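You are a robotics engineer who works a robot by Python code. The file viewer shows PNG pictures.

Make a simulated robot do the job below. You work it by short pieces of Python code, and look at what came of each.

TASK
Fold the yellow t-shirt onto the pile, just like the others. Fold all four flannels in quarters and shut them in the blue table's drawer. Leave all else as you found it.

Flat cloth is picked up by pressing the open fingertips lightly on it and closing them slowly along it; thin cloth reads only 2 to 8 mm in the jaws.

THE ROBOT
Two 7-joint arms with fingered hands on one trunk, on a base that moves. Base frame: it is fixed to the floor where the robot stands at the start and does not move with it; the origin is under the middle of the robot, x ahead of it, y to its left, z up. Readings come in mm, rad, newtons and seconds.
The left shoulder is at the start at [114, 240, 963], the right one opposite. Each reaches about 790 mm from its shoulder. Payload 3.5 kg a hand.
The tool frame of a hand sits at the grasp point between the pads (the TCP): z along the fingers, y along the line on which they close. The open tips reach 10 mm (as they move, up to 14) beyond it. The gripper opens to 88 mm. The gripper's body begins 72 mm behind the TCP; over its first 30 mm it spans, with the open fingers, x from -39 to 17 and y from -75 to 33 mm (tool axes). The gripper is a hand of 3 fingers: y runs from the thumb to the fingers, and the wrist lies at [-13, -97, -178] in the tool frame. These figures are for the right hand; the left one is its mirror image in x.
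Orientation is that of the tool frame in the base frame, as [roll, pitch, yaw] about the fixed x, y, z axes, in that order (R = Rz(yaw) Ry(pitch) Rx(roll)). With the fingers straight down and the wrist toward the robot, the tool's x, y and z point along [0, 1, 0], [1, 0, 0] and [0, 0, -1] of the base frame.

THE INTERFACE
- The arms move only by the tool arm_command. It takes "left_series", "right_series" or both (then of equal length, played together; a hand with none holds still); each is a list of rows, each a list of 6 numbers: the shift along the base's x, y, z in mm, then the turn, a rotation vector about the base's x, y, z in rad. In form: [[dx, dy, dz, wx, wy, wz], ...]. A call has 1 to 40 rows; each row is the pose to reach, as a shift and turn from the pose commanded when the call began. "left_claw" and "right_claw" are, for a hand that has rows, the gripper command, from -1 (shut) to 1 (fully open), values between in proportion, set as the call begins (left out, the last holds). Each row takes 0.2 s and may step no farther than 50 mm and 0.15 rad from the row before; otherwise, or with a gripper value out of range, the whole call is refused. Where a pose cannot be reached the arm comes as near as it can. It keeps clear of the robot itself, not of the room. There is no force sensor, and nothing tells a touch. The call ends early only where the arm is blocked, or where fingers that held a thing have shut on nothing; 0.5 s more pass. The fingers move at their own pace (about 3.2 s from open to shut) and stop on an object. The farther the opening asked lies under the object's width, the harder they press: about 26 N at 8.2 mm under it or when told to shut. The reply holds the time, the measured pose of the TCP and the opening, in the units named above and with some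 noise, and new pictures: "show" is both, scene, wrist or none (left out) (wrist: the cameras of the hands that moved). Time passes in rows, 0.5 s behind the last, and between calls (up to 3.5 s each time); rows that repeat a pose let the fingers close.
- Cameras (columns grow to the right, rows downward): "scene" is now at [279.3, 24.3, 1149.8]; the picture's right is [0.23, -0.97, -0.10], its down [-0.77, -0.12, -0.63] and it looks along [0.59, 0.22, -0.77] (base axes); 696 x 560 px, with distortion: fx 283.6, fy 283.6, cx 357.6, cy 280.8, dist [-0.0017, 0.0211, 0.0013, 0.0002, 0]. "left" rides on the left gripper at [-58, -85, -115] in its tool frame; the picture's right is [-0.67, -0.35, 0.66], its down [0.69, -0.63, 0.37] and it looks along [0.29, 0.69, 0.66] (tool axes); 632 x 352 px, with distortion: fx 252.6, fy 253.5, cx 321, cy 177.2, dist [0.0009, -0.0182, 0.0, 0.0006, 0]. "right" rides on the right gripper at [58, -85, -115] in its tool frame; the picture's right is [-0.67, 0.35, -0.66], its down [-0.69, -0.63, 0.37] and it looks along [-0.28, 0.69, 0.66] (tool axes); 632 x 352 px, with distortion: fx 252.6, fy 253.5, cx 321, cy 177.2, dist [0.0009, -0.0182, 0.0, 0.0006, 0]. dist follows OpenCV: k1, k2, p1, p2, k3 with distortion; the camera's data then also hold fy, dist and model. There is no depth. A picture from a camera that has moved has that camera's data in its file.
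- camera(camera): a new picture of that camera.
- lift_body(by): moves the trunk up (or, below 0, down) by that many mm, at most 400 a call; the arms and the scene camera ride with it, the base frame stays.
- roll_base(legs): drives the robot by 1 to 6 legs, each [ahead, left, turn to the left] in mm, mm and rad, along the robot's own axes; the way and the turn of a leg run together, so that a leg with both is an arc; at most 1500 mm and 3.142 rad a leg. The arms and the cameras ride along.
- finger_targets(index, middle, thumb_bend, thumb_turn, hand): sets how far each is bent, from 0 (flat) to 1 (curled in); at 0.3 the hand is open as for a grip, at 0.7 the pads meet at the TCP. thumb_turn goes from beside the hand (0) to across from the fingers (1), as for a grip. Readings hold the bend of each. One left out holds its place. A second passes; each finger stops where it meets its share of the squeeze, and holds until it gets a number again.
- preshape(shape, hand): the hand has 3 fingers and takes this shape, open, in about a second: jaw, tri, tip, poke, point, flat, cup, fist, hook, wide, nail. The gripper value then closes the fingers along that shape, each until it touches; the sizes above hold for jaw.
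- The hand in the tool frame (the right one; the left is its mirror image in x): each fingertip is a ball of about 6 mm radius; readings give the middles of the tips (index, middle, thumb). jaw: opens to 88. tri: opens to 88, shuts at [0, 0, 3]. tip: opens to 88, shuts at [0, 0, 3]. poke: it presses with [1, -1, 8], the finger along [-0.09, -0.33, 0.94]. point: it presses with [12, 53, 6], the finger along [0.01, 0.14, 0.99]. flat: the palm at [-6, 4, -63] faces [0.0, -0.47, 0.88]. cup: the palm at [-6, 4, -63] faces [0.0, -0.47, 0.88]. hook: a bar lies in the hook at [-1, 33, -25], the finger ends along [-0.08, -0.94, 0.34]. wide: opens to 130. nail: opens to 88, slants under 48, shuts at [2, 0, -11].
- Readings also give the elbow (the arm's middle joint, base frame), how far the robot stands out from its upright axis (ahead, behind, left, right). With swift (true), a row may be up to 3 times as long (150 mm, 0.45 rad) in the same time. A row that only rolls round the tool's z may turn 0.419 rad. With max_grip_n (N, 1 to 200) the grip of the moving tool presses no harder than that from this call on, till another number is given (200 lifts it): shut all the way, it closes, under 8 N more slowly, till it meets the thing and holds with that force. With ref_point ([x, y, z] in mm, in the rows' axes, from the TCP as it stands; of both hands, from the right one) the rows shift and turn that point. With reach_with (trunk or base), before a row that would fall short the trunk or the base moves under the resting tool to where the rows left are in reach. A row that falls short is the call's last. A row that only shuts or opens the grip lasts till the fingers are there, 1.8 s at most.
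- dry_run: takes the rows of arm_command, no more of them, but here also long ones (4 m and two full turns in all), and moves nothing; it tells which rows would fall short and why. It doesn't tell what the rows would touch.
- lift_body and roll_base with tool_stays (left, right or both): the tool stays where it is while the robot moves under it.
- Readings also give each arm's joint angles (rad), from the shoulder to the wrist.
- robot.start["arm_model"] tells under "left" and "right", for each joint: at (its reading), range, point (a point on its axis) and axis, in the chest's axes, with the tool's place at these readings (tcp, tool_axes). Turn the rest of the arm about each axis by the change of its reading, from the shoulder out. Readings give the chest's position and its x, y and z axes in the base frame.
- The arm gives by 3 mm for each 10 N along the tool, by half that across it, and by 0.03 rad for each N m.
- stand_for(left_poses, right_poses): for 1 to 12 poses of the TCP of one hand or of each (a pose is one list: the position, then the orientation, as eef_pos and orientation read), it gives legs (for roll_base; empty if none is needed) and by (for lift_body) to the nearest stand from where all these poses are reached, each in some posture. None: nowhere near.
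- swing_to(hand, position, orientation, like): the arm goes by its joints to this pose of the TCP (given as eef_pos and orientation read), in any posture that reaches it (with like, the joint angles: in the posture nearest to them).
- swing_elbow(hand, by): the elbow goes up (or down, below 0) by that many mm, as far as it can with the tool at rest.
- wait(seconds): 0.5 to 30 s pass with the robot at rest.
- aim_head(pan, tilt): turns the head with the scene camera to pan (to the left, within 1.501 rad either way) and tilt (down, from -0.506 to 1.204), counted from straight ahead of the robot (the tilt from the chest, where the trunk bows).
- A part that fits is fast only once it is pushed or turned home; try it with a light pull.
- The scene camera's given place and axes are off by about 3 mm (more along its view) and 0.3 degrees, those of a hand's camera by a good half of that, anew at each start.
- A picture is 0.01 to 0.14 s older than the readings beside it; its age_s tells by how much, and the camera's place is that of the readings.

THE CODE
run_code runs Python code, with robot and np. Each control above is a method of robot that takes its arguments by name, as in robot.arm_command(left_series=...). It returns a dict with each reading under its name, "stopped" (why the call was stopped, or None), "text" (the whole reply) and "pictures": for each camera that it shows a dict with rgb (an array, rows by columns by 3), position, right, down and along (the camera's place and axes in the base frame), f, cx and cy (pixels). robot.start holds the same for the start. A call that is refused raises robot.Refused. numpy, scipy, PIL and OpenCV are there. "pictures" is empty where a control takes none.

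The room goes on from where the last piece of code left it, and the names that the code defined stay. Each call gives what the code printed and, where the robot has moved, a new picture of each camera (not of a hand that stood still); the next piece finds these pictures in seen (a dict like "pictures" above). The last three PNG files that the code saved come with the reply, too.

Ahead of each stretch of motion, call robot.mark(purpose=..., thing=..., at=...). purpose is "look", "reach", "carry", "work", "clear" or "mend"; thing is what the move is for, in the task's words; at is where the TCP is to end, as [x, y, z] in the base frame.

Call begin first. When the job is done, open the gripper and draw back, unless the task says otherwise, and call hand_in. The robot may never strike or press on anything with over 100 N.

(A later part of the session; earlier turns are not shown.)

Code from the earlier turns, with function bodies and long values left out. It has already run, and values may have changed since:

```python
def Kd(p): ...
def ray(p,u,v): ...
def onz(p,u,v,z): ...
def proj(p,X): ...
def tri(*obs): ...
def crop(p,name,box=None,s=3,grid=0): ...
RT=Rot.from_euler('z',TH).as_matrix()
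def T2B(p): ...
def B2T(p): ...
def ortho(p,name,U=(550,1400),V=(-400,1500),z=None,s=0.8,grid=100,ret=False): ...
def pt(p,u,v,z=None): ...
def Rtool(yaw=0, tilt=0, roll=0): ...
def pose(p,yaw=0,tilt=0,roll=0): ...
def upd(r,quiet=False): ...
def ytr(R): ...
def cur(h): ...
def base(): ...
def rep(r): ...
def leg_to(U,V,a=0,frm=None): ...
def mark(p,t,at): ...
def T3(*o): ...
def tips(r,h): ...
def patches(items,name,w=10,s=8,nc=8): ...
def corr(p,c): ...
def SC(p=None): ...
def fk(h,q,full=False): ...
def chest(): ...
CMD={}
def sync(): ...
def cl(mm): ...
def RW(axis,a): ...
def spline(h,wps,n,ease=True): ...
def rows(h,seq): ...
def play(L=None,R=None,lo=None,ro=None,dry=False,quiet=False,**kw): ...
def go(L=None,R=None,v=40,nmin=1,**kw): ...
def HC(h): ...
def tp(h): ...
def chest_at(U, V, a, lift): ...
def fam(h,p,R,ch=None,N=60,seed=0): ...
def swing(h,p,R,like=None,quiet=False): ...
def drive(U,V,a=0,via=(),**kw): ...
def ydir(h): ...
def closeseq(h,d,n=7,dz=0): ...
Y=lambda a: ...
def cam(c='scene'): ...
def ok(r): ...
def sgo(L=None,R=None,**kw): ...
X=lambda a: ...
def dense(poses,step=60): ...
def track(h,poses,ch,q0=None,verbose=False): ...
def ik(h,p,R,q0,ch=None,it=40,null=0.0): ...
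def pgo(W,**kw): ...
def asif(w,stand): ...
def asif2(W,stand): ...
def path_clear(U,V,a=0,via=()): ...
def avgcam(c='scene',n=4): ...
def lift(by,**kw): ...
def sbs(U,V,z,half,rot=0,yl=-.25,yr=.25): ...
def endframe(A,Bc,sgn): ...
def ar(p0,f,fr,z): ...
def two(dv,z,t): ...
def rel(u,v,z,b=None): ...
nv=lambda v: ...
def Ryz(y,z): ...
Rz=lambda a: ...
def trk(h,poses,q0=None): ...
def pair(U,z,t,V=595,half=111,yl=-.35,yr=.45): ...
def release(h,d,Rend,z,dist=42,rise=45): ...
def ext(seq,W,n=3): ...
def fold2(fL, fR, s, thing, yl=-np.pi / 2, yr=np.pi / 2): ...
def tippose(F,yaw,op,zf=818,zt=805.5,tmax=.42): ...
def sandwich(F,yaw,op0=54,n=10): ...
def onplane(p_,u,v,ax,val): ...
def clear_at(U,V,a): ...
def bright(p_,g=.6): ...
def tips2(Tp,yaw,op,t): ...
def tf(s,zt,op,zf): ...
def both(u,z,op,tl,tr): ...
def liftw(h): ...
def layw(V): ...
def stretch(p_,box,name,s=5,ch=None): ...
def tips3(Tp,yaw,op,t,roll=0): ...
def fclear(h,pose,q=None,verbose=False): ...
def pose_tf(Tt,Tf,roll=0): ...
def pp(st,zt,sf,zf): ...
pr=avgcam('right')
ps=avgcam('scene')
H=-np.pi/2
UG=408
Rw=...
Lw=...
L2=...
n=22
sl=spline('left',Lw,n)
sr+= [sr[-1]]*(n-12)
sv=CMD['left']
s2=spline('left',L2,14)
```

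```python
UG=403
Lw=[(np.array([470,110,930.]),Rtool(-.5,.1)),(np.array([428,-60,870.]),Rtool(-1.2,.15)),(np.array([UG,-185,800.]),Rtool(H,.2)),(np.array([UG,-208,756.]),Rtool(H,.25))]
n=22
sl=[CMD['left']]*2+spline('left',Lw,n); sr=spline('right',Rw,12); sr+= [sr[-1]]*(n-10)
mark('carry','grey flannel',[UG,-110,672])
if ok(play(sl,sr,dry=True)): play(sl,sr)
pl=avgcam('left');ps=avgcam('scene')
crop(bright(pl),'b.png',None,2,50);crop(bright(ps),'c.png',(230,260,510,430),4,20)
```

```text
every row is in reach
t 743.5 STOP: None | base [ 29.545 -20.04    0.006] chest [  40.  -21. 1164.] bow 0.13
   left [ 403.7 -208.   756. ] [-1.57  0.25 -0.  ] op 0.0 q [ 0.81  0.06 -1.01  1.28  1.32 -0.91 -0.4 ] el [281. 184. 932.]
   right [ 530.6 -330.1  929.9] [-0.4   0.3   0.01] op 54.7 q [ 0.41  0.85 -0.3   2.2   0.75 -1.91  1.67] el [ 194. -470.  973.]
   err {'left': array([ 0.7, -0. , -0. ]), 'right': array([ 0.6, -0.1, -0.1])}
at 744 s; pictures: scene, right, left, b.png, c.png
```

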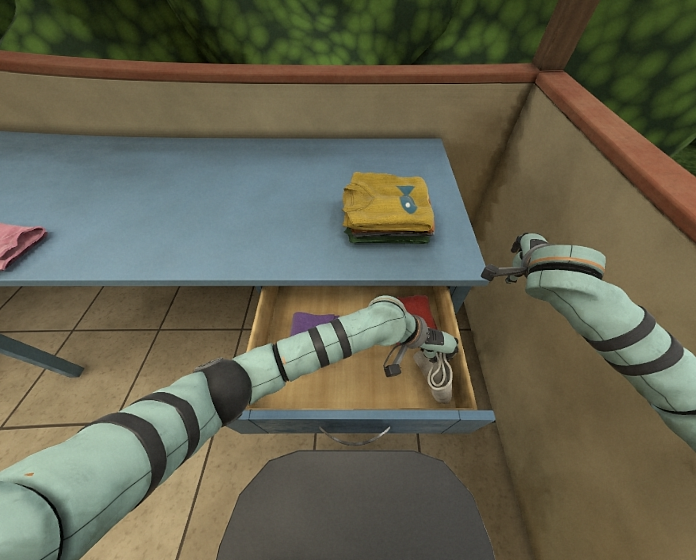

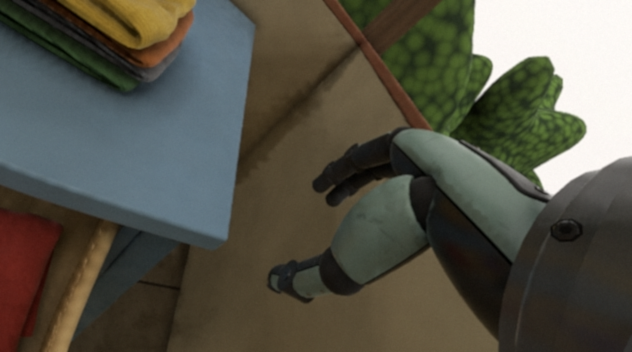

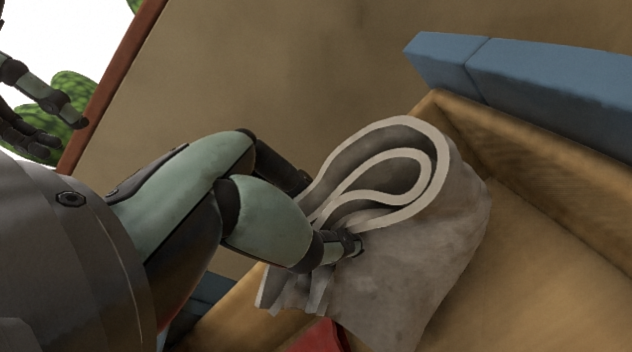

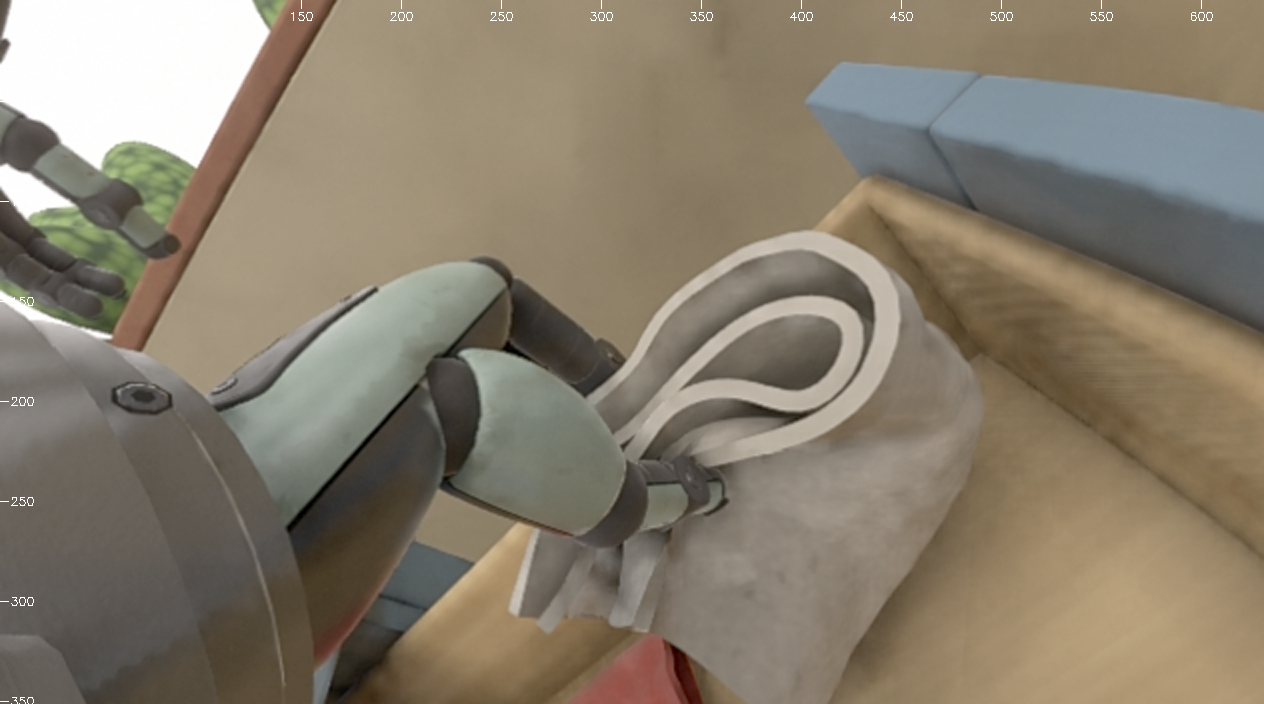

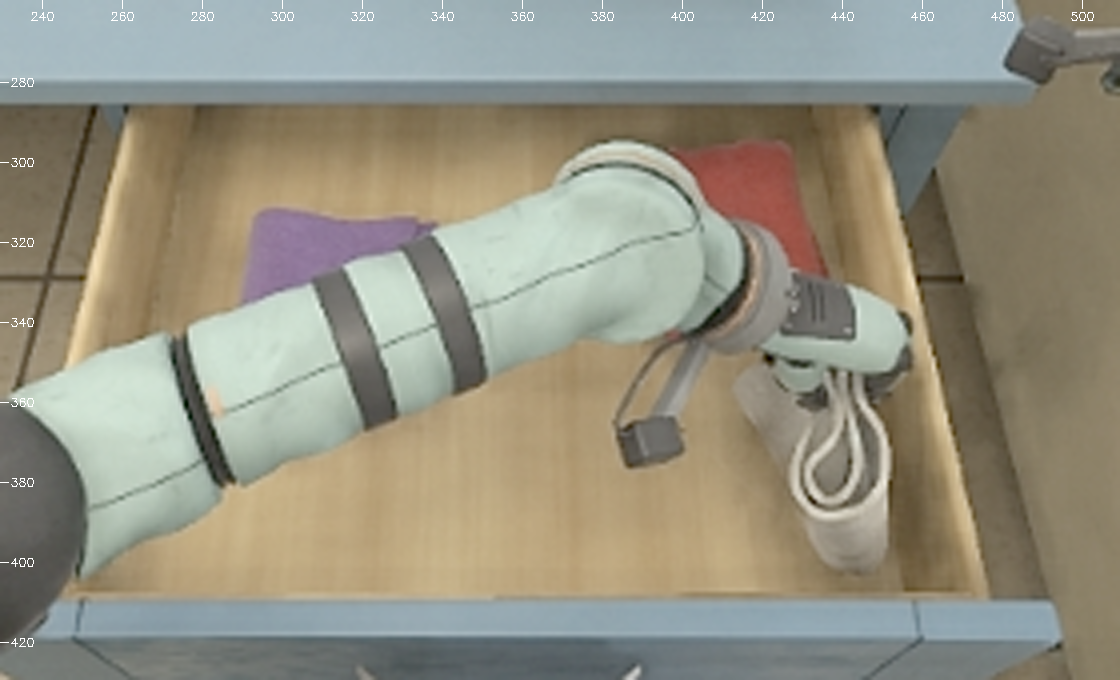

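```python
L2=[(np.array([UG,-220,756.]),Rtool(H,.55)),(np.array([UG,-212,738.]),Rtool(H,.62)),(np.array([UG,-170,728.]),Rtool(H,.7)),(np.array([UG,-122,705.]),Rtool(H,.8)),(np.array([UG,-94,672.]),Rtool(H,.86))]
q=None
for x in L2: print(fclear('left',x))
r=go(L2,None,v=16,dry=True)
```

```text
{'e': np.float64(0.1), 'wrist': array([416., -44., 857.]), 'elbow': array([249., 184., 909.]), 'axis_clear': np.float64(122.0), 'q': array([ 0.67,  0.03, -0.9 ,  1.18,  1.69, -0.74, -1.  ])}
{'e': np.float64(0.0), 'wrist': array([416., -30., 827.]), 'elbow': array([234., 180., 901.]), 'axis_clear': np.float64(101.0), 'q': array([ 0.62,  0.01, -0.84,  1.09,  1.86, -0.78, -1.25])}
{'e': np.float64(0.1), 'wrist': array([416.,  19., 802.]), 'elbow': array([215., 205., 889.]), 'axis_clear': np.float64(80.0), 'q': array([ 0.52,  0.07, -0.75,  1.12,  2.03, -0.9 , -1.41])}
{'e': np.float64(0.2), 'wrist': array([416.,  73., 759.]), 'elbow': array([201., 219., 882.]), 'axis_clear': np.float64(53.0), 'q': array([ 0.46,  0.1 , -0.64,  1.02,  2.26, -1.1 , -1.61])}
{'e': np.float64(0.0), 'wrist': array([416., 104., 715.]), 'elbow': array([208., 206., 885.]), 'axis_clear': np.float64(36.0), 'q': array([ 0.49,  0.05, -0.52,  0.75,  2.41, -1.32, -1.77])}
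every row is in reach
at 744 s; pictures: scene
```

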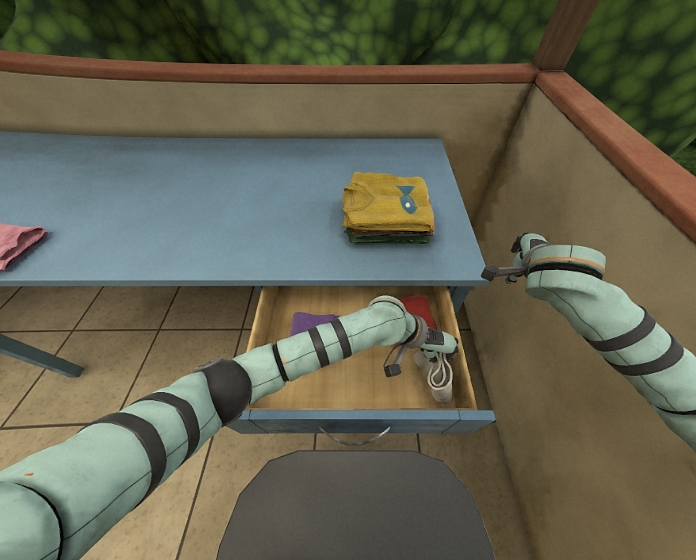

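```python
for U_,yw,t,z in[(410,-1.57,.75,674),(410,-1.7,.8,674),(410,-1.8,.8,674),(410,-1.8,.86,674),(410,-1.9,.86,674)]:
    print(U_,yw,t,fclear('left',(np.array([U_,-96.,z]),Rtool(yw,t))))
    print('    rel',fclear('left',(np.array([U_+5,-56.,z+3]),Rtool(yw,t-.12))))
```

```text
410 -1.57 0.75 {'e': np.float64(0.0), 'wrist': array([423.,  96., 738.]), 'elbow': array([209., 220., 885.]), 'axis_clear': np.float64(49.0), 'q': array([ 0.49,  0.1 , -0.61,  0.89,  2.29, -1.16, -1.67])}
    rel {'e': np.float64(0.1), 'wrist': array([428., 127., 764.]), 'elbow': array([207., 263., 888.]), 'axis_clear': np.float64(62.0), 'q': array([ 0.47,  0.25, -0.68,  1.08,  2.19, -1.08, -1.51])}
410 -1.7 0.8 {'e': np.float64(0.2), 'wrist': array([448.,  96., 728.]), 'elbow': array([242., 194., 904.]), 'axis_clear': np.float64(70.0), 'q': array([ 0.62,  0.04, -0.58,  0.61,  2.43, -1.42, -1.72])}
    rel {'e': np.float64(0.0), 'wrist': array([452., 128., 754.]), 'elbow': array([231., 243., 897.]), 'axis_clear': np.float64(75.0), 'q': array([ 0.56,  0.2 , -0.66,  0.89,  2.33, -1.31, -1.57])}
410 -1.8 0.8 {'e': np.float64(0.3), 'wrist': array([467.,  91., 728.]), 'elbow': array([278., 159., 935.]), 'axis_clear': np.float64(101.0), 'q': array([ 0.79, -0.05, -0.55,  0.26,  2.52, -1.62, -1.79])}
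    rel {'e': np.float64(0.0), 'wrist': array([470., 123., 754.]), 'elbow': array([251., 228., 908.]), 'axis_clear': np.float64(90.0), 'q': array([ 0.64,  0.16, -0.67,  0.75,  2.39, -1.45, -1.58])}
410 -1.8 0.86 {'e': np.float64(7.1), 'wrist': array([468.,  94., 717.]), 'elbow': array([281., 154., 938.]), 'axis_clear': np.float64(99.0), 'q': array([ 0.81, -0.07, -0.49,  0.19,  2.55, -1.69, -1.81])}
    rel {'e': np.float64(0.1), 'wrist': array([471., 128., 743.]), 'elbow': array([256., 217., 911.]), 'axis_clear': np.float64(89.0), 'q': array([ 0.66,  0.13, -0.63,  0.64,  2.46, -1.53, -1.63])}
410 -1.9 0.86 {'e': np.float64(18.2), 'wrist': array([486.,  87., 717.]), 'elbow': array([286., 152., 943.]), 'axis_clear': np.float64(110.0), 'q': array([ 0.83, -0.07, -0.52,  0.19,  2.54, -1.75, -1.76])}
    rel {'e': np.float64(0.1), 'wrist': array([489., 121., 743.]), 'elbow': array([285., 184., 935.]), 'axis_clear': np.float64(116.0), 'q': array([ 0.8 ,  0.04, -0.62,  0.35,  2.53, -1.71, -1.68])}
at 744 s; pictures: none, as the robot has not moved
```

```python
L2=[(np.array([402,-220,756.]),Rtool(-1.6,.55)),(np.array([402,-212,738.]),Rtool(-1.63,.62)),(np.array([405,-170,728.]),Rtool(-1.67,.7)),(np.array([408,-122,705.]),Rtool(-1.7,.77)),(np.array([410,-96,672.]),Rtool(-1.7,.8))]
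print([fclear('left',x)['axis_clear'] for x in L2])
sgo(L2,None,v=18)
pl=avgcam('left');ps=avgcam('scene')
crop(bright(pl),'b.png',None,2,50);crop(bright(ps),'c.png',(280,280,480,430),6,20); print(tp('left'))
```

```text
[np.float64(124.0), np.float64(106.0), np.float64(92.0), np.float64(77.0), np.float64(70.0)]
every row is in reach
t 747.2 STOP: None | base [ 29.545 -20.04    0.006] chest [  40.  -20. 1164.] bow 0.13
   left [410.5 -96.8 671.9] [-1.7  0.8  0. ] op 0.0 q [ 0.6   0.02 -0.51  0.62  2.35 -1.44 -1.7 ] el [237. 193. 901.]
   right [ 530.8 -330.3  929.9] [-0.4   0.3   0.01] op 54.7 q [ 0.41  0.86 -0.3   2.2   0.75 -1.91  1.67] el [ 194. -470.  973.]
   err {'left': array([ 0.5, -0.8, -0.1])}
[[ 405.7 -101.9  672.4]
 [ 418.9 -103.1  671.9]
 [ 408.8  -89.2  659.8]]
at 747 s; pictures: scene, left, b.png, c.png
```

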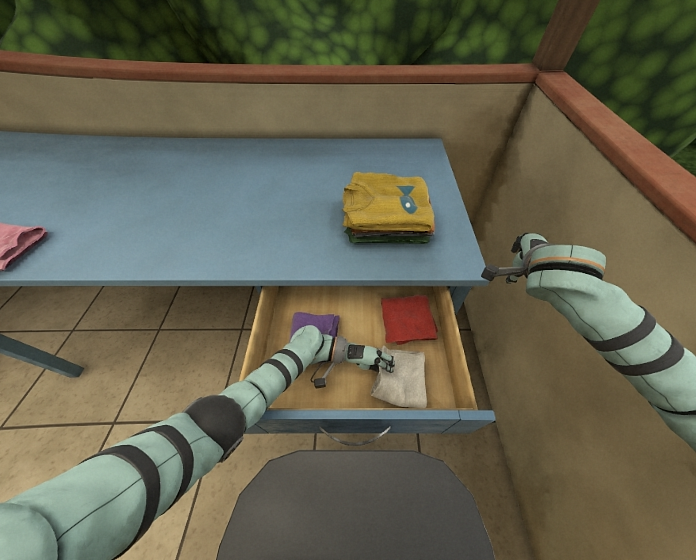

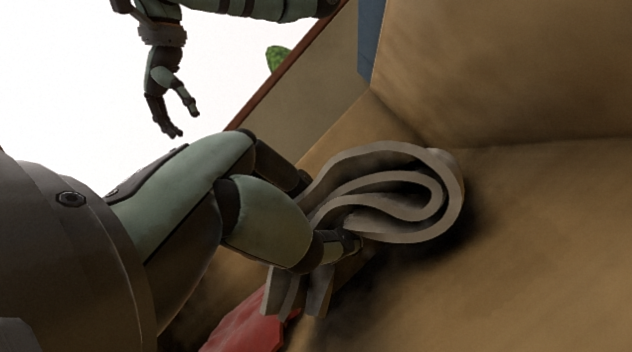

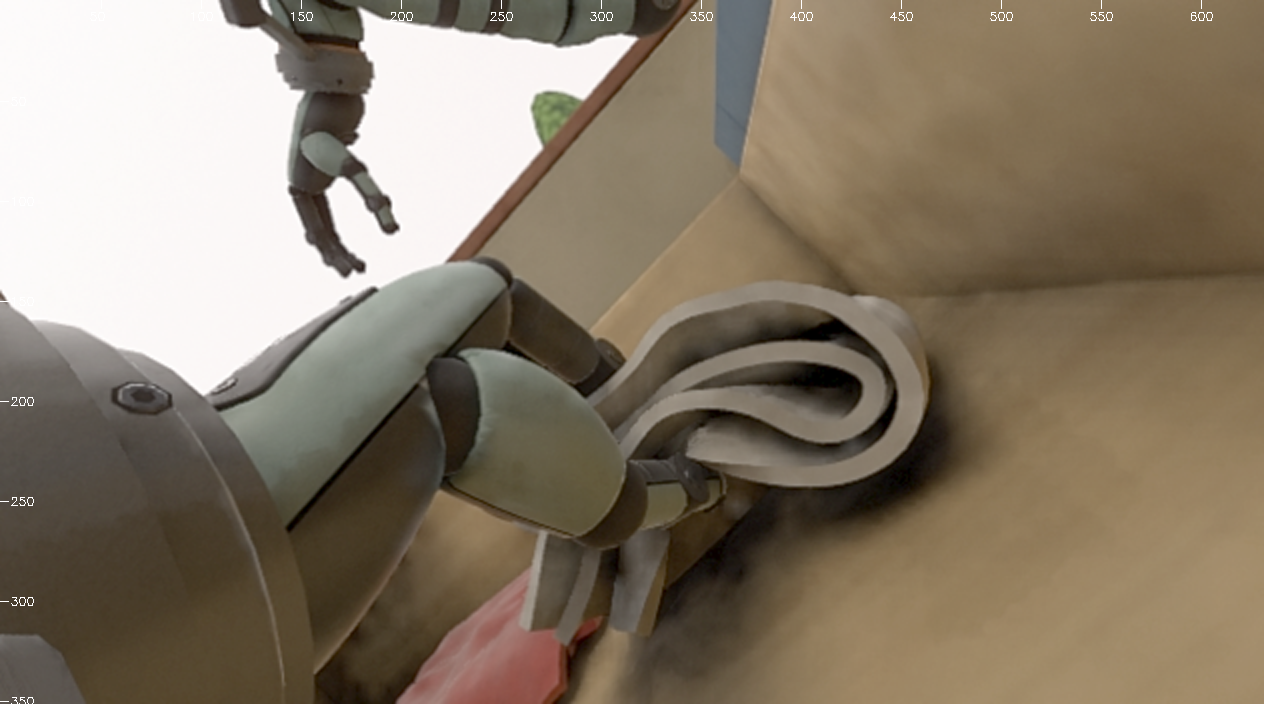

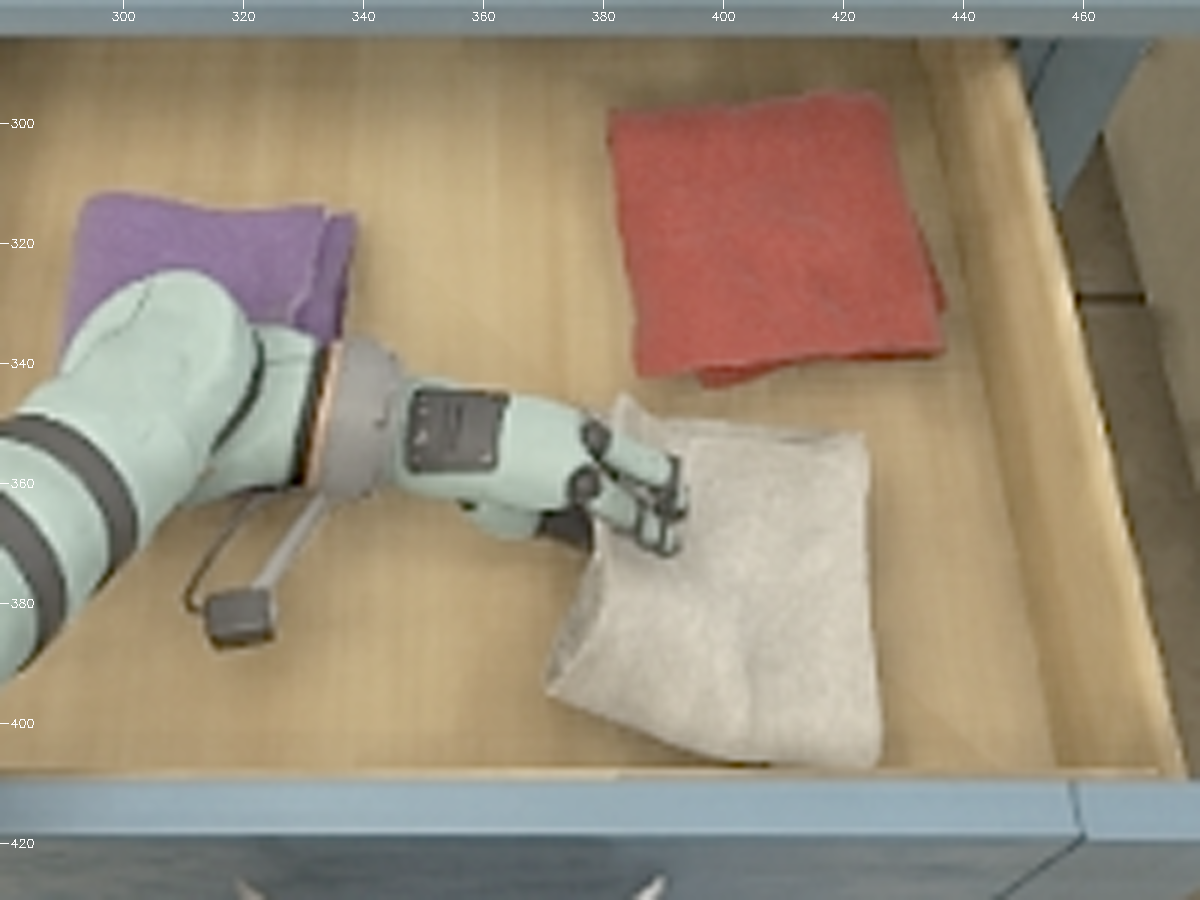

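```python
p0,R0=CMD['left']
mark('clear','grey flannel',[415,-55,690])
play([(p0,R0)],None,lo=32)
sgo([(np.array([414,-72,671.]),Rtool(-1.7,.75)),(np.array([416,-56,674.]),Rtool(-1.7,.62)),(np.array([415,-58,700.]),Rtool(-1.7,.4)),(np.array([405,-105,700.]),Rtool(-1.68,.08))],None,v=22,lo=46)
pl=avgcam('left');ps=avgcam('scene')
crop(bright(pl),'b.png',None,2,50);crop(bright(ps),'c.png',(280,280,480,430),6,20); print(tp('left'))
ortho(bright(pl),'a.png',U=(300,560),V=(-270,-10),z=650,s=4,grid=20)
```

```text
t 748.2 STOP: None | base [ 29.545 -20.04    0.006] chest [  39.  -20. 1164.] bow 0.13
   left [410.4 -96.6 671.8] [-1.7  0.8  0. ] op 32.4 q [ 0.6   0.02 -0.51  0.63  2.35 -1.43 -1.7 ] el [238. 194. 901.]
   right [ 530.7 -330.2  929.9] [-0.4   0.3   0.01] op 54.7 q [ 0.41  0.86 -0.3   2.2   0.75 -1.91  1.67] el [ 194. -470.  973.]
   err {'left': array([ 0.4, -0.6, -0.2])}
every row is in reach
t 751.2 STOP: None | base [ 29.545 -20.04    0.006] chest [  39.  -21. 1164.] bow 0.12
   left [ 405.3 -105.3  700.4] [-1.68  0.08  0.  ] op 44.3 q [ 0.74  0.24 -1.03  1.34  1.44 -1.06 -0.54] el [275. 242. 926.]
   right [ 530.7 -330.3  929.9] [-0.4   0.3   0.01] op 54.7 q [ 0.41  0.85 -0.3   2.2   0.75 -1.9   1.67] el [ 194. -470.  974.]
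   err {'left': array([ 0.3, -0.3,  0.4])}
[[ 397.3 -133.9  698.6]
 [ 411.7 -135.   698.4]
 [ 409.7  -76.9  695.4]]
at 751 s; pictures: scene, left, b.png, c.png, a.png
```

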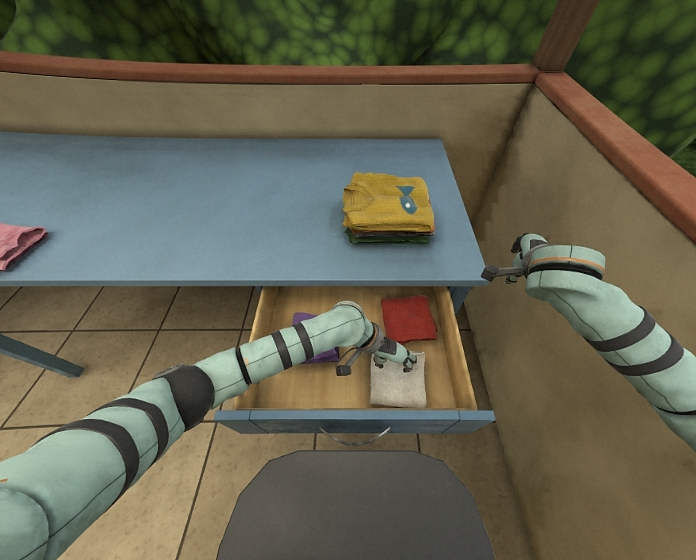

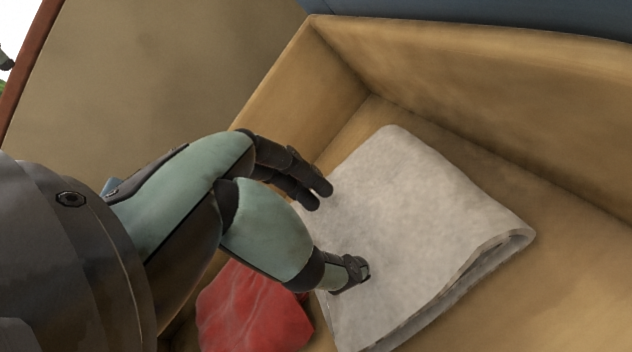

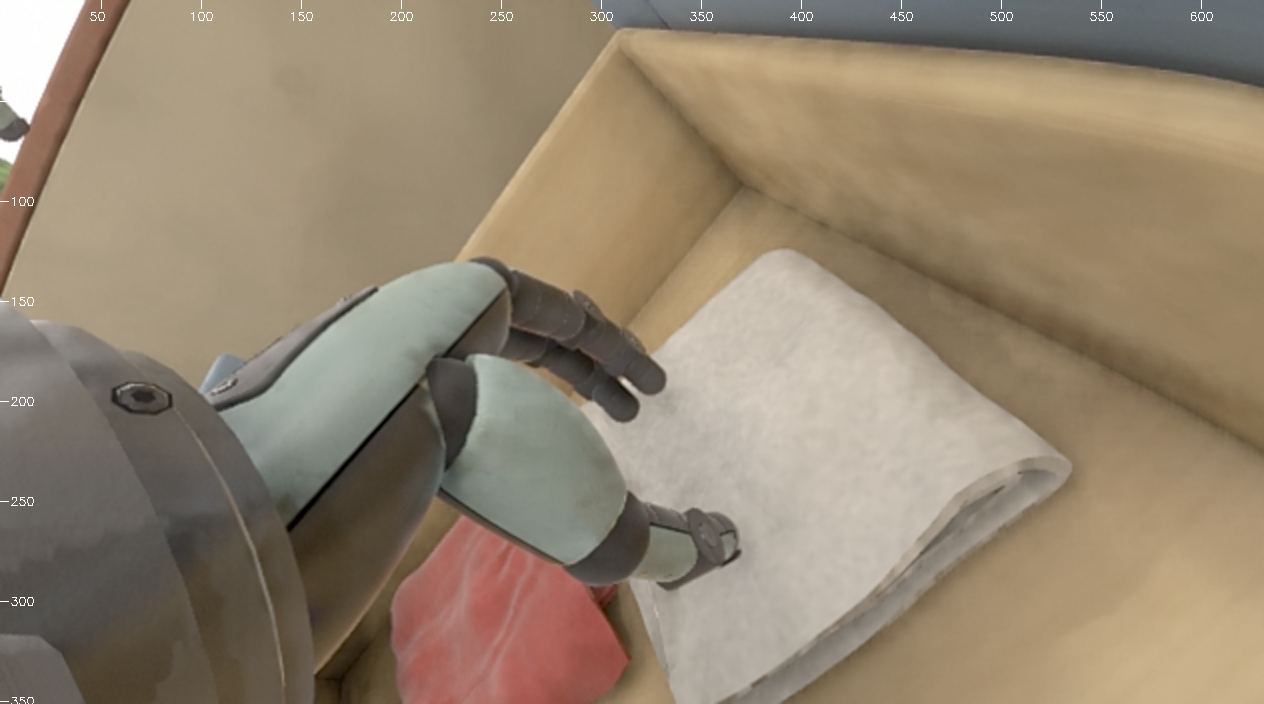

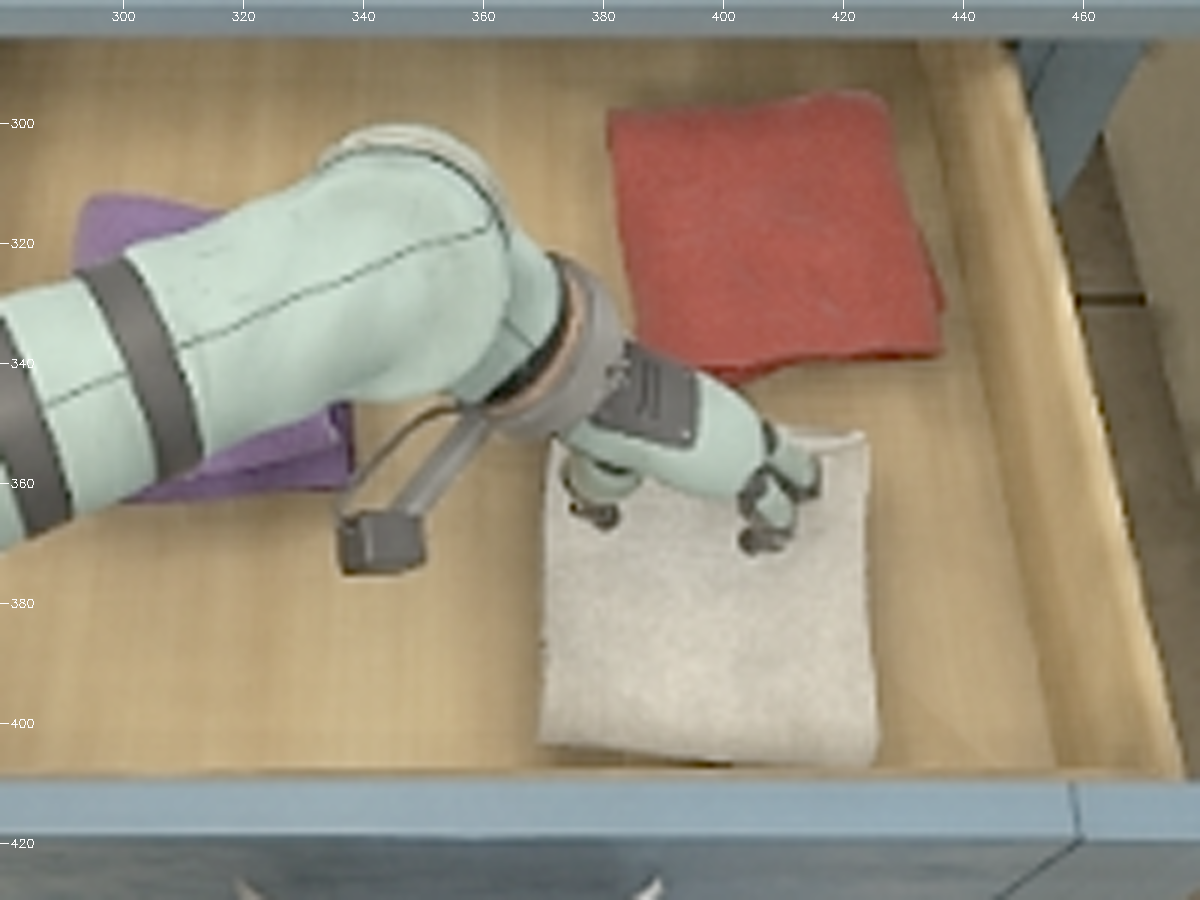

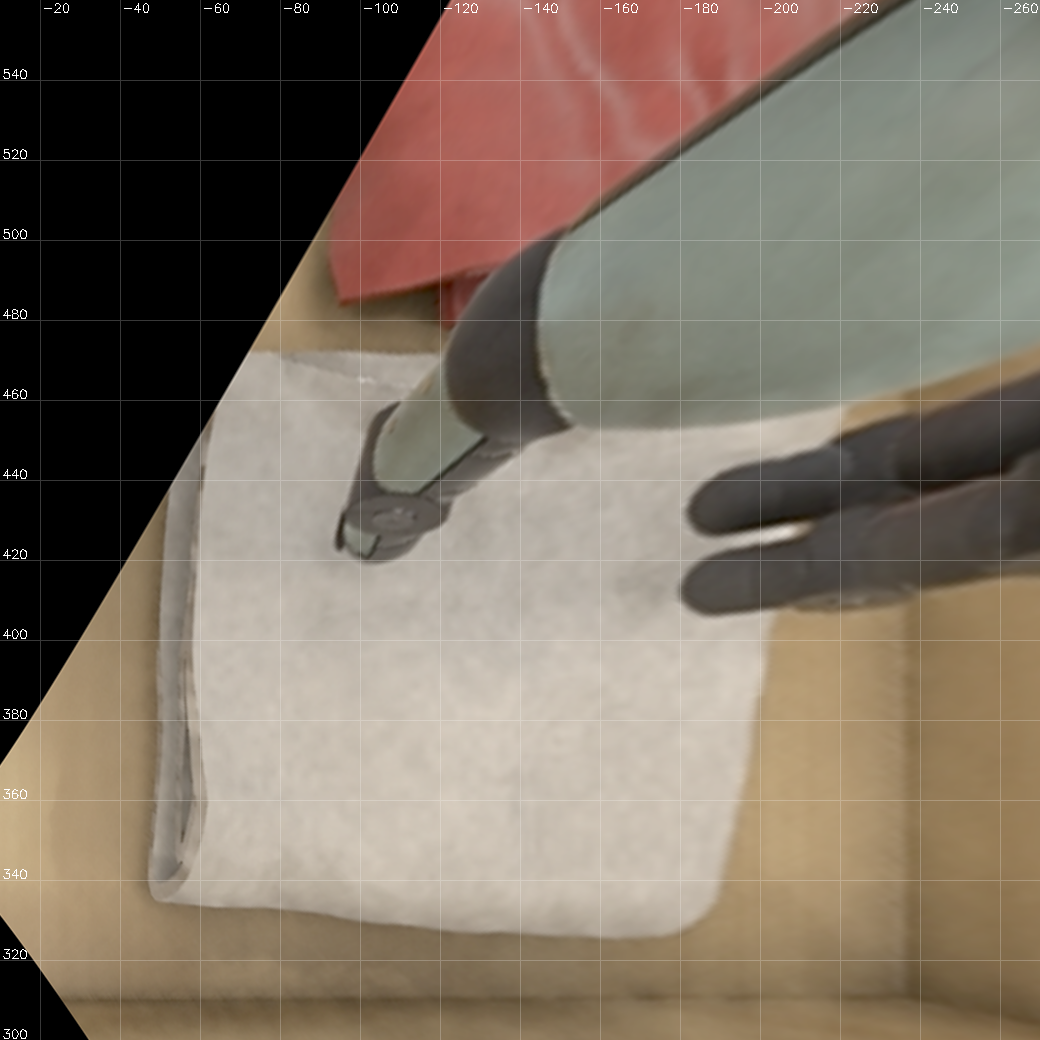

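```python
mark('carry','grey flannel',[402,-168,657])
sgo([(np.array([404,-115,680.]),Rtool(-1.66,.04)),(np.array([404,-116,658.]),Rtool(-1.66,.02))],None,v=16,quiet=True)
sgo([(np.array([401,-168,658.]),Rtool(-1.62,.02))],None,v=14)
mark('clear','grey flannel',[470,170,930])
Lw=[(np.array([402,-166,685.]),Rtool(-1.62,.04)),(np.array([420,-110,790.]),Rtool(-1.3,.05)),(np.array([465,50,890.]),Rtool(-.6,.05)),(np.array([490,180,920.]),Rtool(0,.05))]
sgo(Lw,None,v=42)
ps=avgcam('scene'); crop(bright(ps),'c.png',(230,260,510,430),4,20)
print(path_clear(168,690,0,via=[(32,378,0)]))
```

```text
every row is in reach
every row is in reach
t 753.5 STOP: None | base [ 29.545 -20.04    0.006] chest [  39.  -21. 1164.] bow 0.12
   left [ 401.6 -168.5  658.4] [-1.62  0.02 -0.  ] op 46.1 q [ 0.79 -0.02 -1.06  0.98  1.32 -0.93 -0.57] el [271. 161. 929.]
   right [ 530.6 -330.2  929.9] [-0.4   0.3   0.01] op 54.7 q [ 0.41  0.85 -0.3   2.2   0.75 -1.9   1.67] el [ 194. -470.  973.]
   err {'left': array([ 0.6, -0.5,  0.4])}
every row is in reach
t 757.7 STOP: None | base [ 29.545 -20.04    0.006] chest [  39.  -19. 1164.] bow 0.13
   left [490.4 179.5 919.7] [-0.    0.05 -0.  ] op 46.1 q [ 0.58  0.79 -0.45  2.25  1.14 -2.02  1.56] el [234. 409. 977.]
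   right [ 530.7 -329.4  930.2] [-0.4   0.3   0.01] op 54.7 q [ 0.41  0.85 -0.3   2.2   0.75 -1.9   1.67] el [ 194. -470.  973.]
   err {'left': array([ 0.4, -0.5, -0.3])}
[ 29.183  29.144  28.888  28.852  28.814  28.773  28.73   28.684  28.635  28.583  30.8    37.783  39.277  40.809  46.198  54.343  62.15   62.077
  62.002  61.924  61.844  61.76   61.675  61.586  61.495  61.401  61.305  62.284  65.934  71.868  67.988  65.681  65.293  66.856  70.241  75.201
  80.044  84.365  89.918  94.531  99.418 105.304 112.034 119.464 127.472 135.955 144.831 154.032 163.502 173.198 183.083 193.129 203.312 212.881
 221.863 231.052 240.426 242.067 237.533 233.   ]
at 758 s; pictures: scene, left, c.png
```

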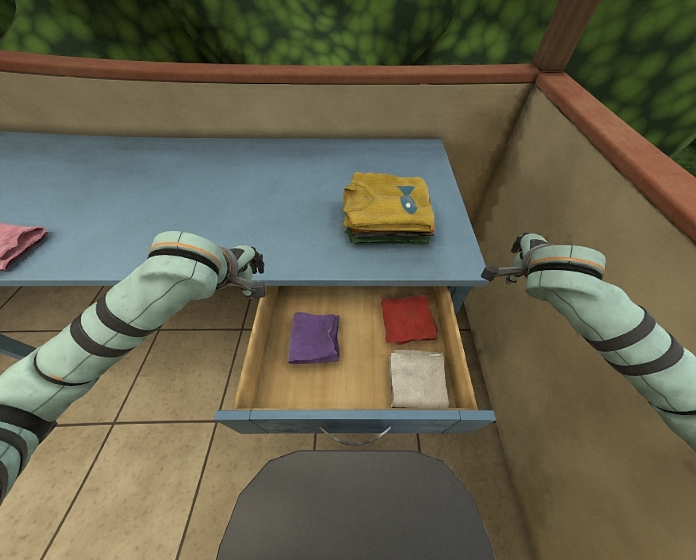

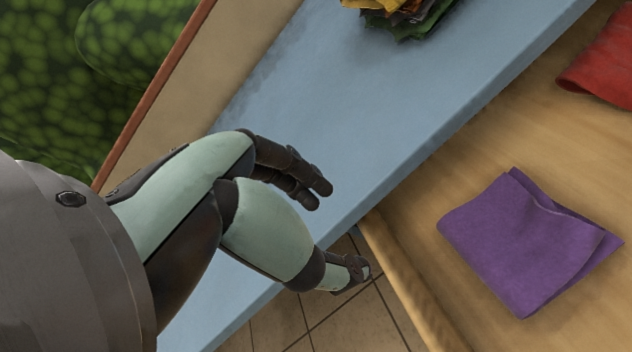

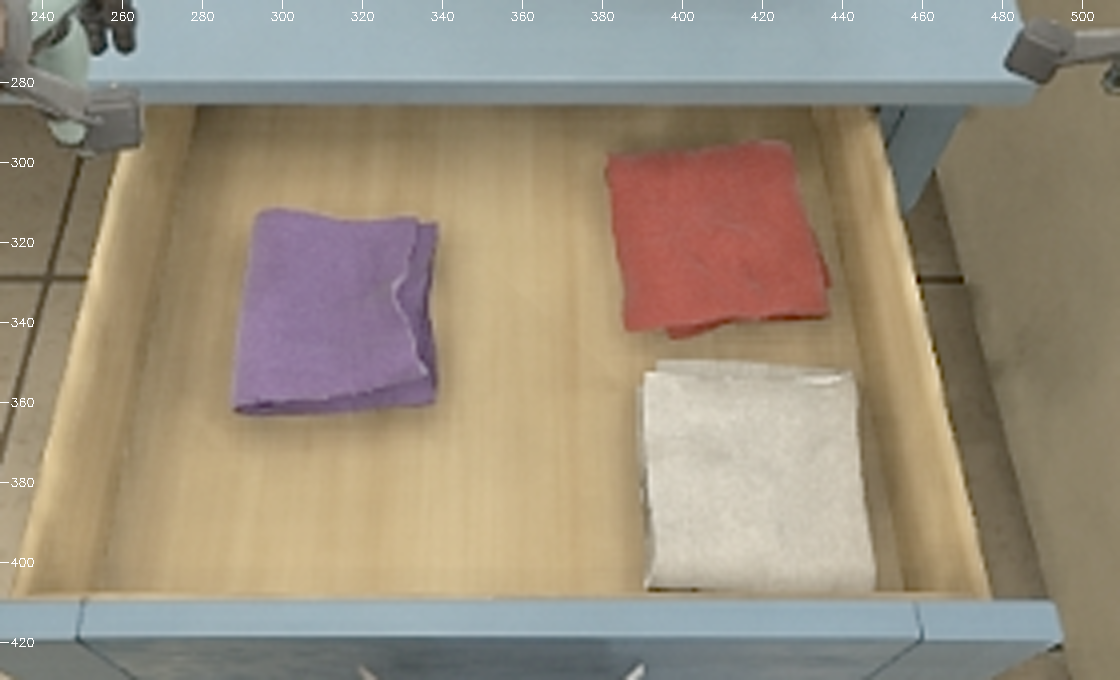

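```python
mark('reach','pink flannel',[630,890,920])
r=drive(168,695,0,via=[(32,378,0)])
pl=avgcam('left');ps=avgcam('scene')
crop(bright(pl),'b.png',None,2,50);crop(bright(ps),'c.png',(160,200,400,380),5,20)
ortho(bright(pl),'a.png',U=(540,800),V=(770,1030),z=812,s=4,grid=20)
print(pt(ps,350,333,801))
```

```text
t 762.1 STOP: None | base [171.927 694.822  -0.002] chest [ 176.  692. 1164.] bow 0.12
   left [628.5 889.2 920.7] [-0.01  0.05  0.  ] op 46.1 q [ 0.58  0.79 -0.45  2.25  1.14 -2.02  1.57] el [ 374. 1121.  977.]
   right [666.3 379.6 930. ] [-0.41  0.3   0.  ] op 54.7 q [ 0.41  0.86 -0.3   2.2   0.75 -1.91  1.67] el [329. 243. 973.]
[579.666 706.402 801.   ]
at 762 s; pictures: scene, right, left, b.png, c.png, a.png
```

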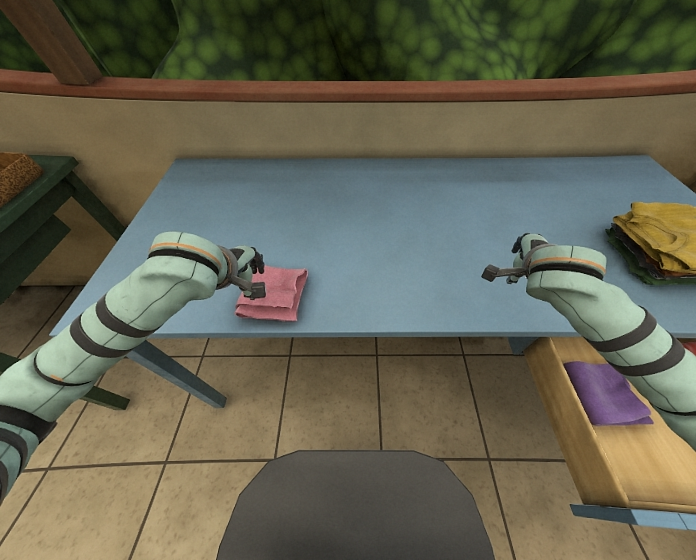

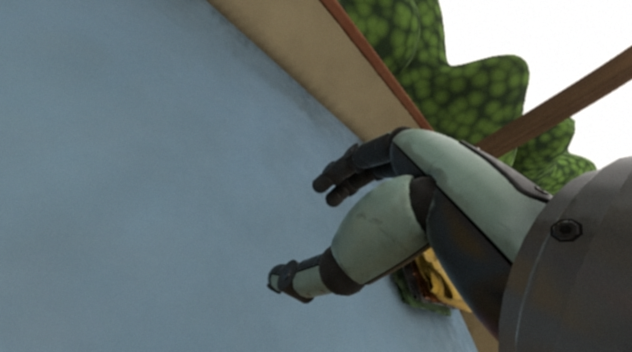

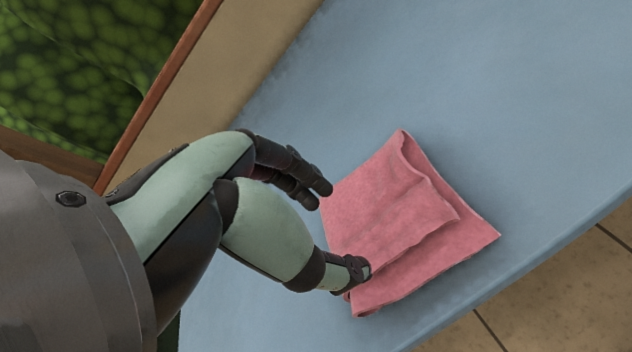

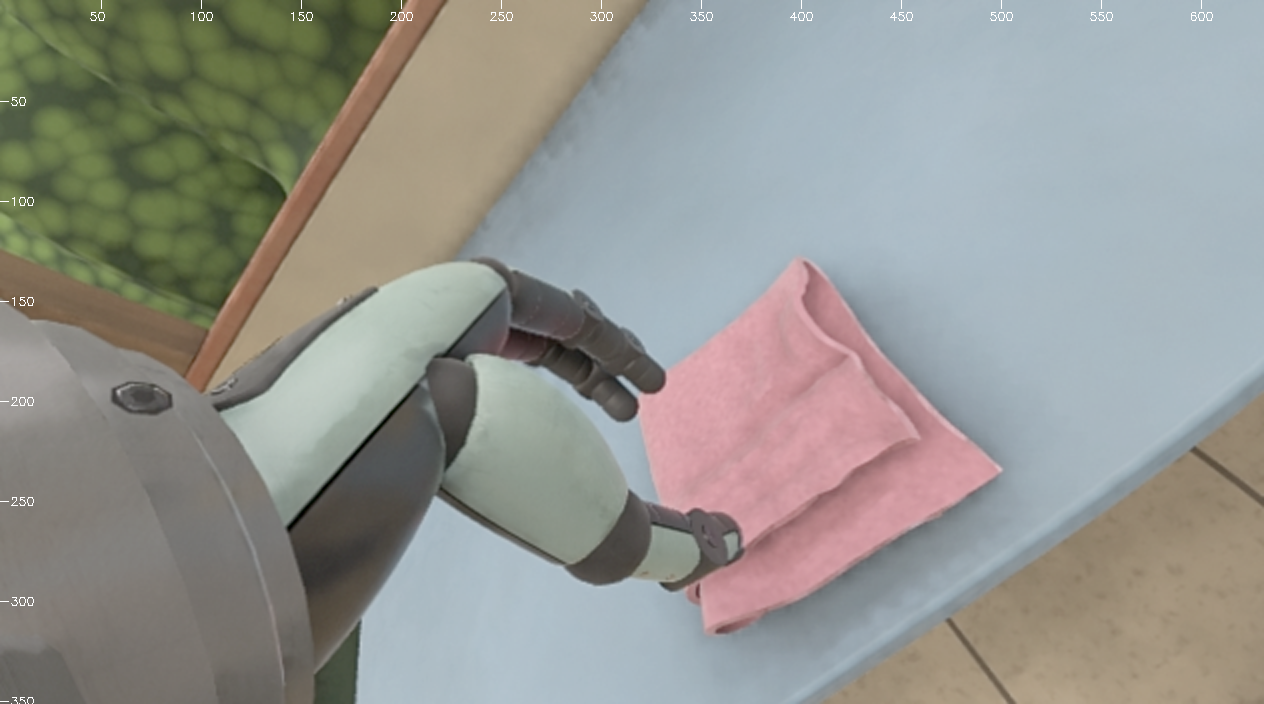

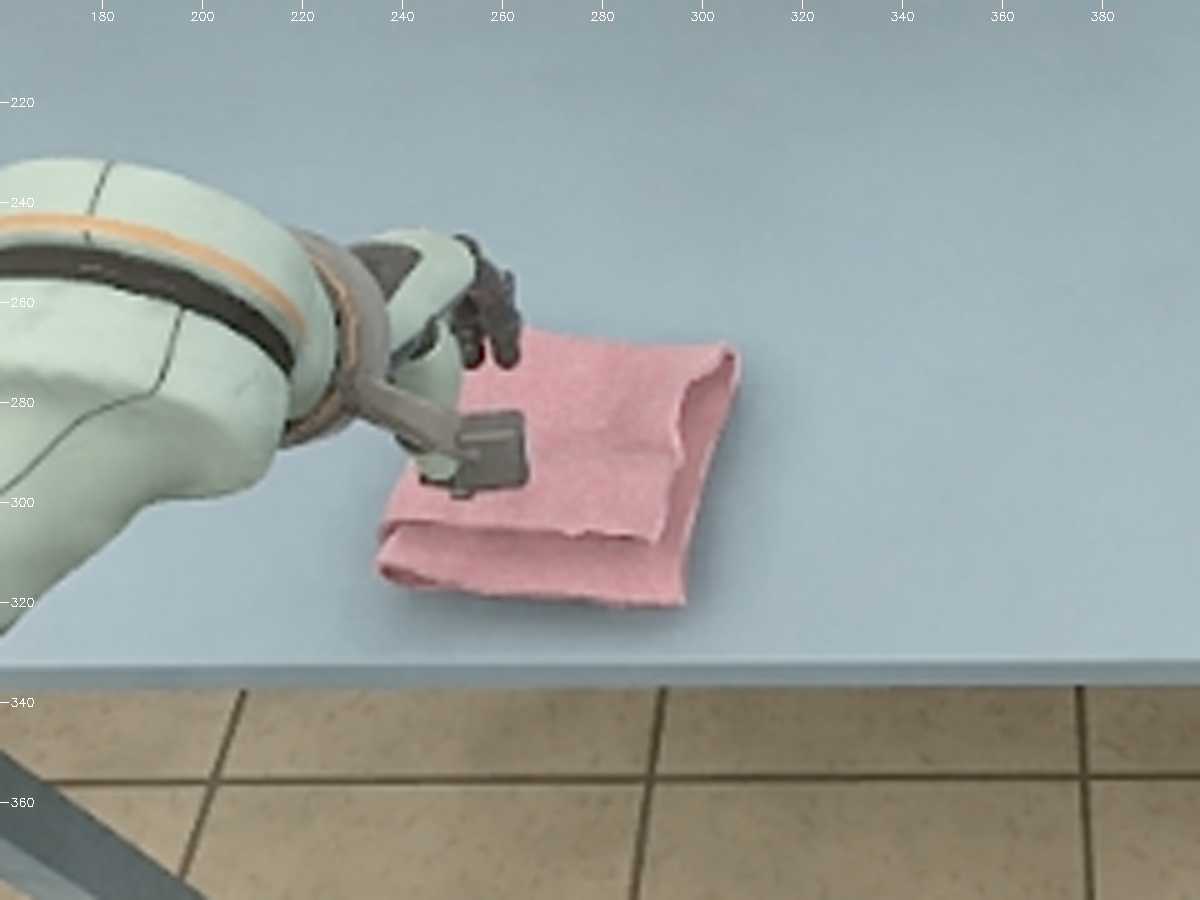

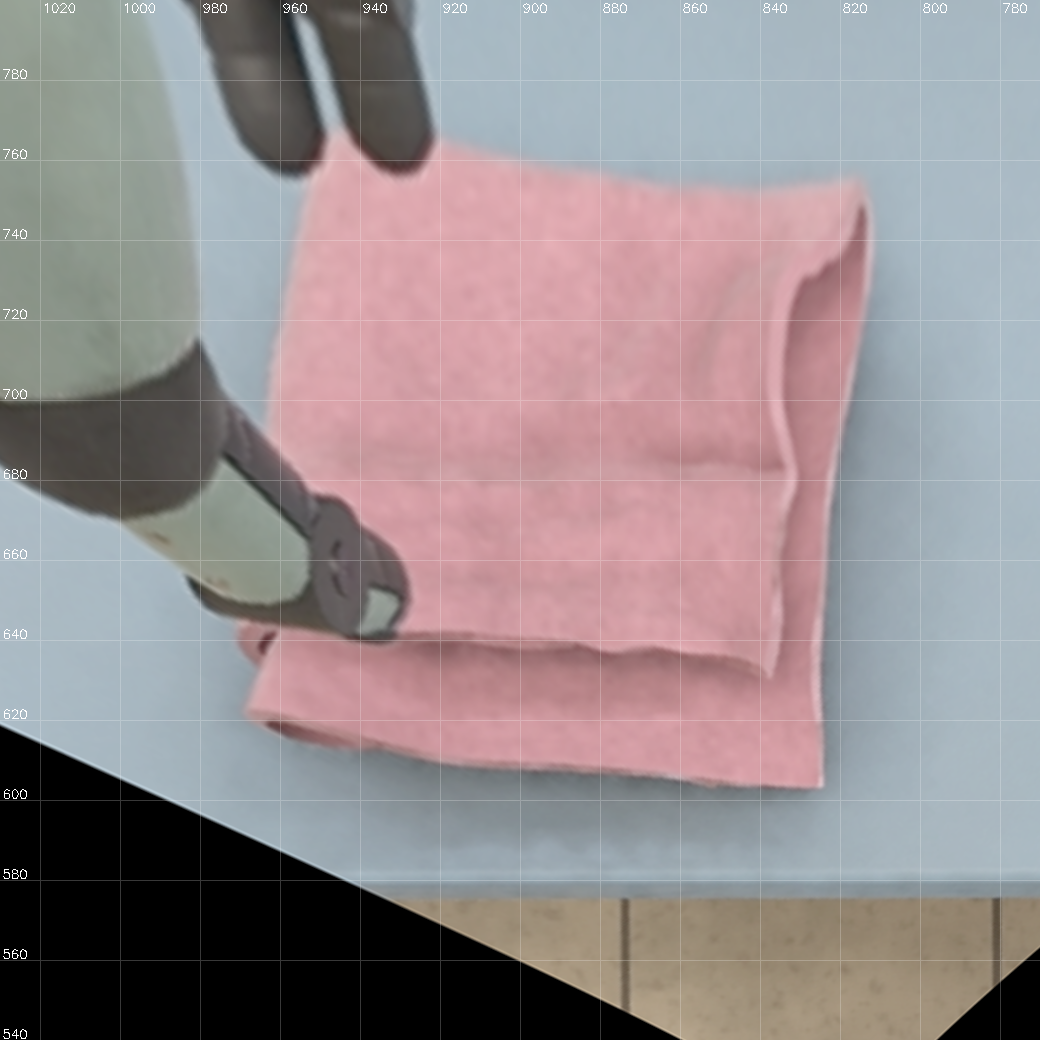

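```python
V=892
mark('reach','pink flannel',[690,V,827])
sgo([(np.array([680,V,868.]),Rtool(-.06,.02)),(np.array([690,V,827.]),Rtool(-.08,0))],None,v=22,lo=30); print(tp('left'))
mark('carry','pink flannel',[611,V,827])
sgo([(np.array([611,V,827.]),Rtool(0.01,0))],None,v=13); print(tp('left'))
mark('reach','pink flannel',[530,V,812])
sgo([(np.array([606,V,855.]),Rtool(0,.1)),(np.array([545,V,862.]),Rtool(0,.55)),(np.array([518,V,822.]),Rtool(0,.92))],None,v=30,lo=78); print(tp('left'))
pl=avgcam('left');ps=avgcam('scene');pr=avgcam('right')
crop(bright(pl),'b.png',None,2,50);crop(bright(ps),'c.png',(180,260,340,380),7,20)
```

```text
every row is in reach
t 764.0 STOP: None | base [171.863 694.948  -0.002] chest [ 177.  694. 1164.] bow 0.12
   left [690.7 893.8 826.1] [-0.08  0.   -0.  ] op 28.4 q [ 0.58  0.7  -0.55  1.85  0.89 -1.55  1.18] el [ 377. 1099.  959.]
   right [667.  381.5 930.2] [-0.41  0.3   0.  ] op 54.7 q [ 0.41  0.86 -0.3   2.2   0.75 -1.91  1.67] el [329. 243. 973.]
   err {'left': array([ 0.7,  1.8, -0.9])}
[[711.2 887.  821.9]
 [712.6 901.2 822.7]
 [669.3 896.1 823.5]]
every row is in reach
t 766.0 STOP: None | base [171.863 694.948  -0.002] chest [ 177.  694. 1164.] bow 0.12
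   left [611.8 894.1 826.5] [ 0.01  0.01 -0.  ] op 31.0 q [ 0.38  0.72 -0.53  2.15  0.83 -1.75  1.42] el [ 324. 1113.  939.]
   right [667.2 381.6 930.1] [-0.41  0.3   0.  ] op 54.7 q [ 0.41  0.85 -0.3   2.2   0.75 -1.91  1.67] el [329. 243. 973.]
   err {'left': array([ 0.8,  2.1, -0.5])}
[[632.8 889.5 824.7]
 [632.9 903.5 823.1]
 [590.  894.3 824.4]]
every row is in reach
t 768.9 STOP: None | base [171.863 694.948  -0.002] chest [ 176.  694. 1164.] bow 0.12
   left [519.1 893.6 821.4] [ 0.    0.92 -0.  ] op 79.6 q [-0.17  0.77 -0.85  2.16 -1.14 -1.15  2.12] el [ 157. 1129.  936.]
   right [667.1 381.6 930.2] [-0.41  0.3   0.  ] op 54.7 q [ 0.42  0.85 -0.31  2.2   0.75 -1.9   1.67] el [331. 244. 974.]
   err {'left': array([ 1.1,  1.6, -0.6])}
[[549.6 888.4 854.8]
 [548.9 903.5 855.9]
 [493.6 894.2 782.9]]
at 769 s; pictures: scene, left, b.png, c.png
```

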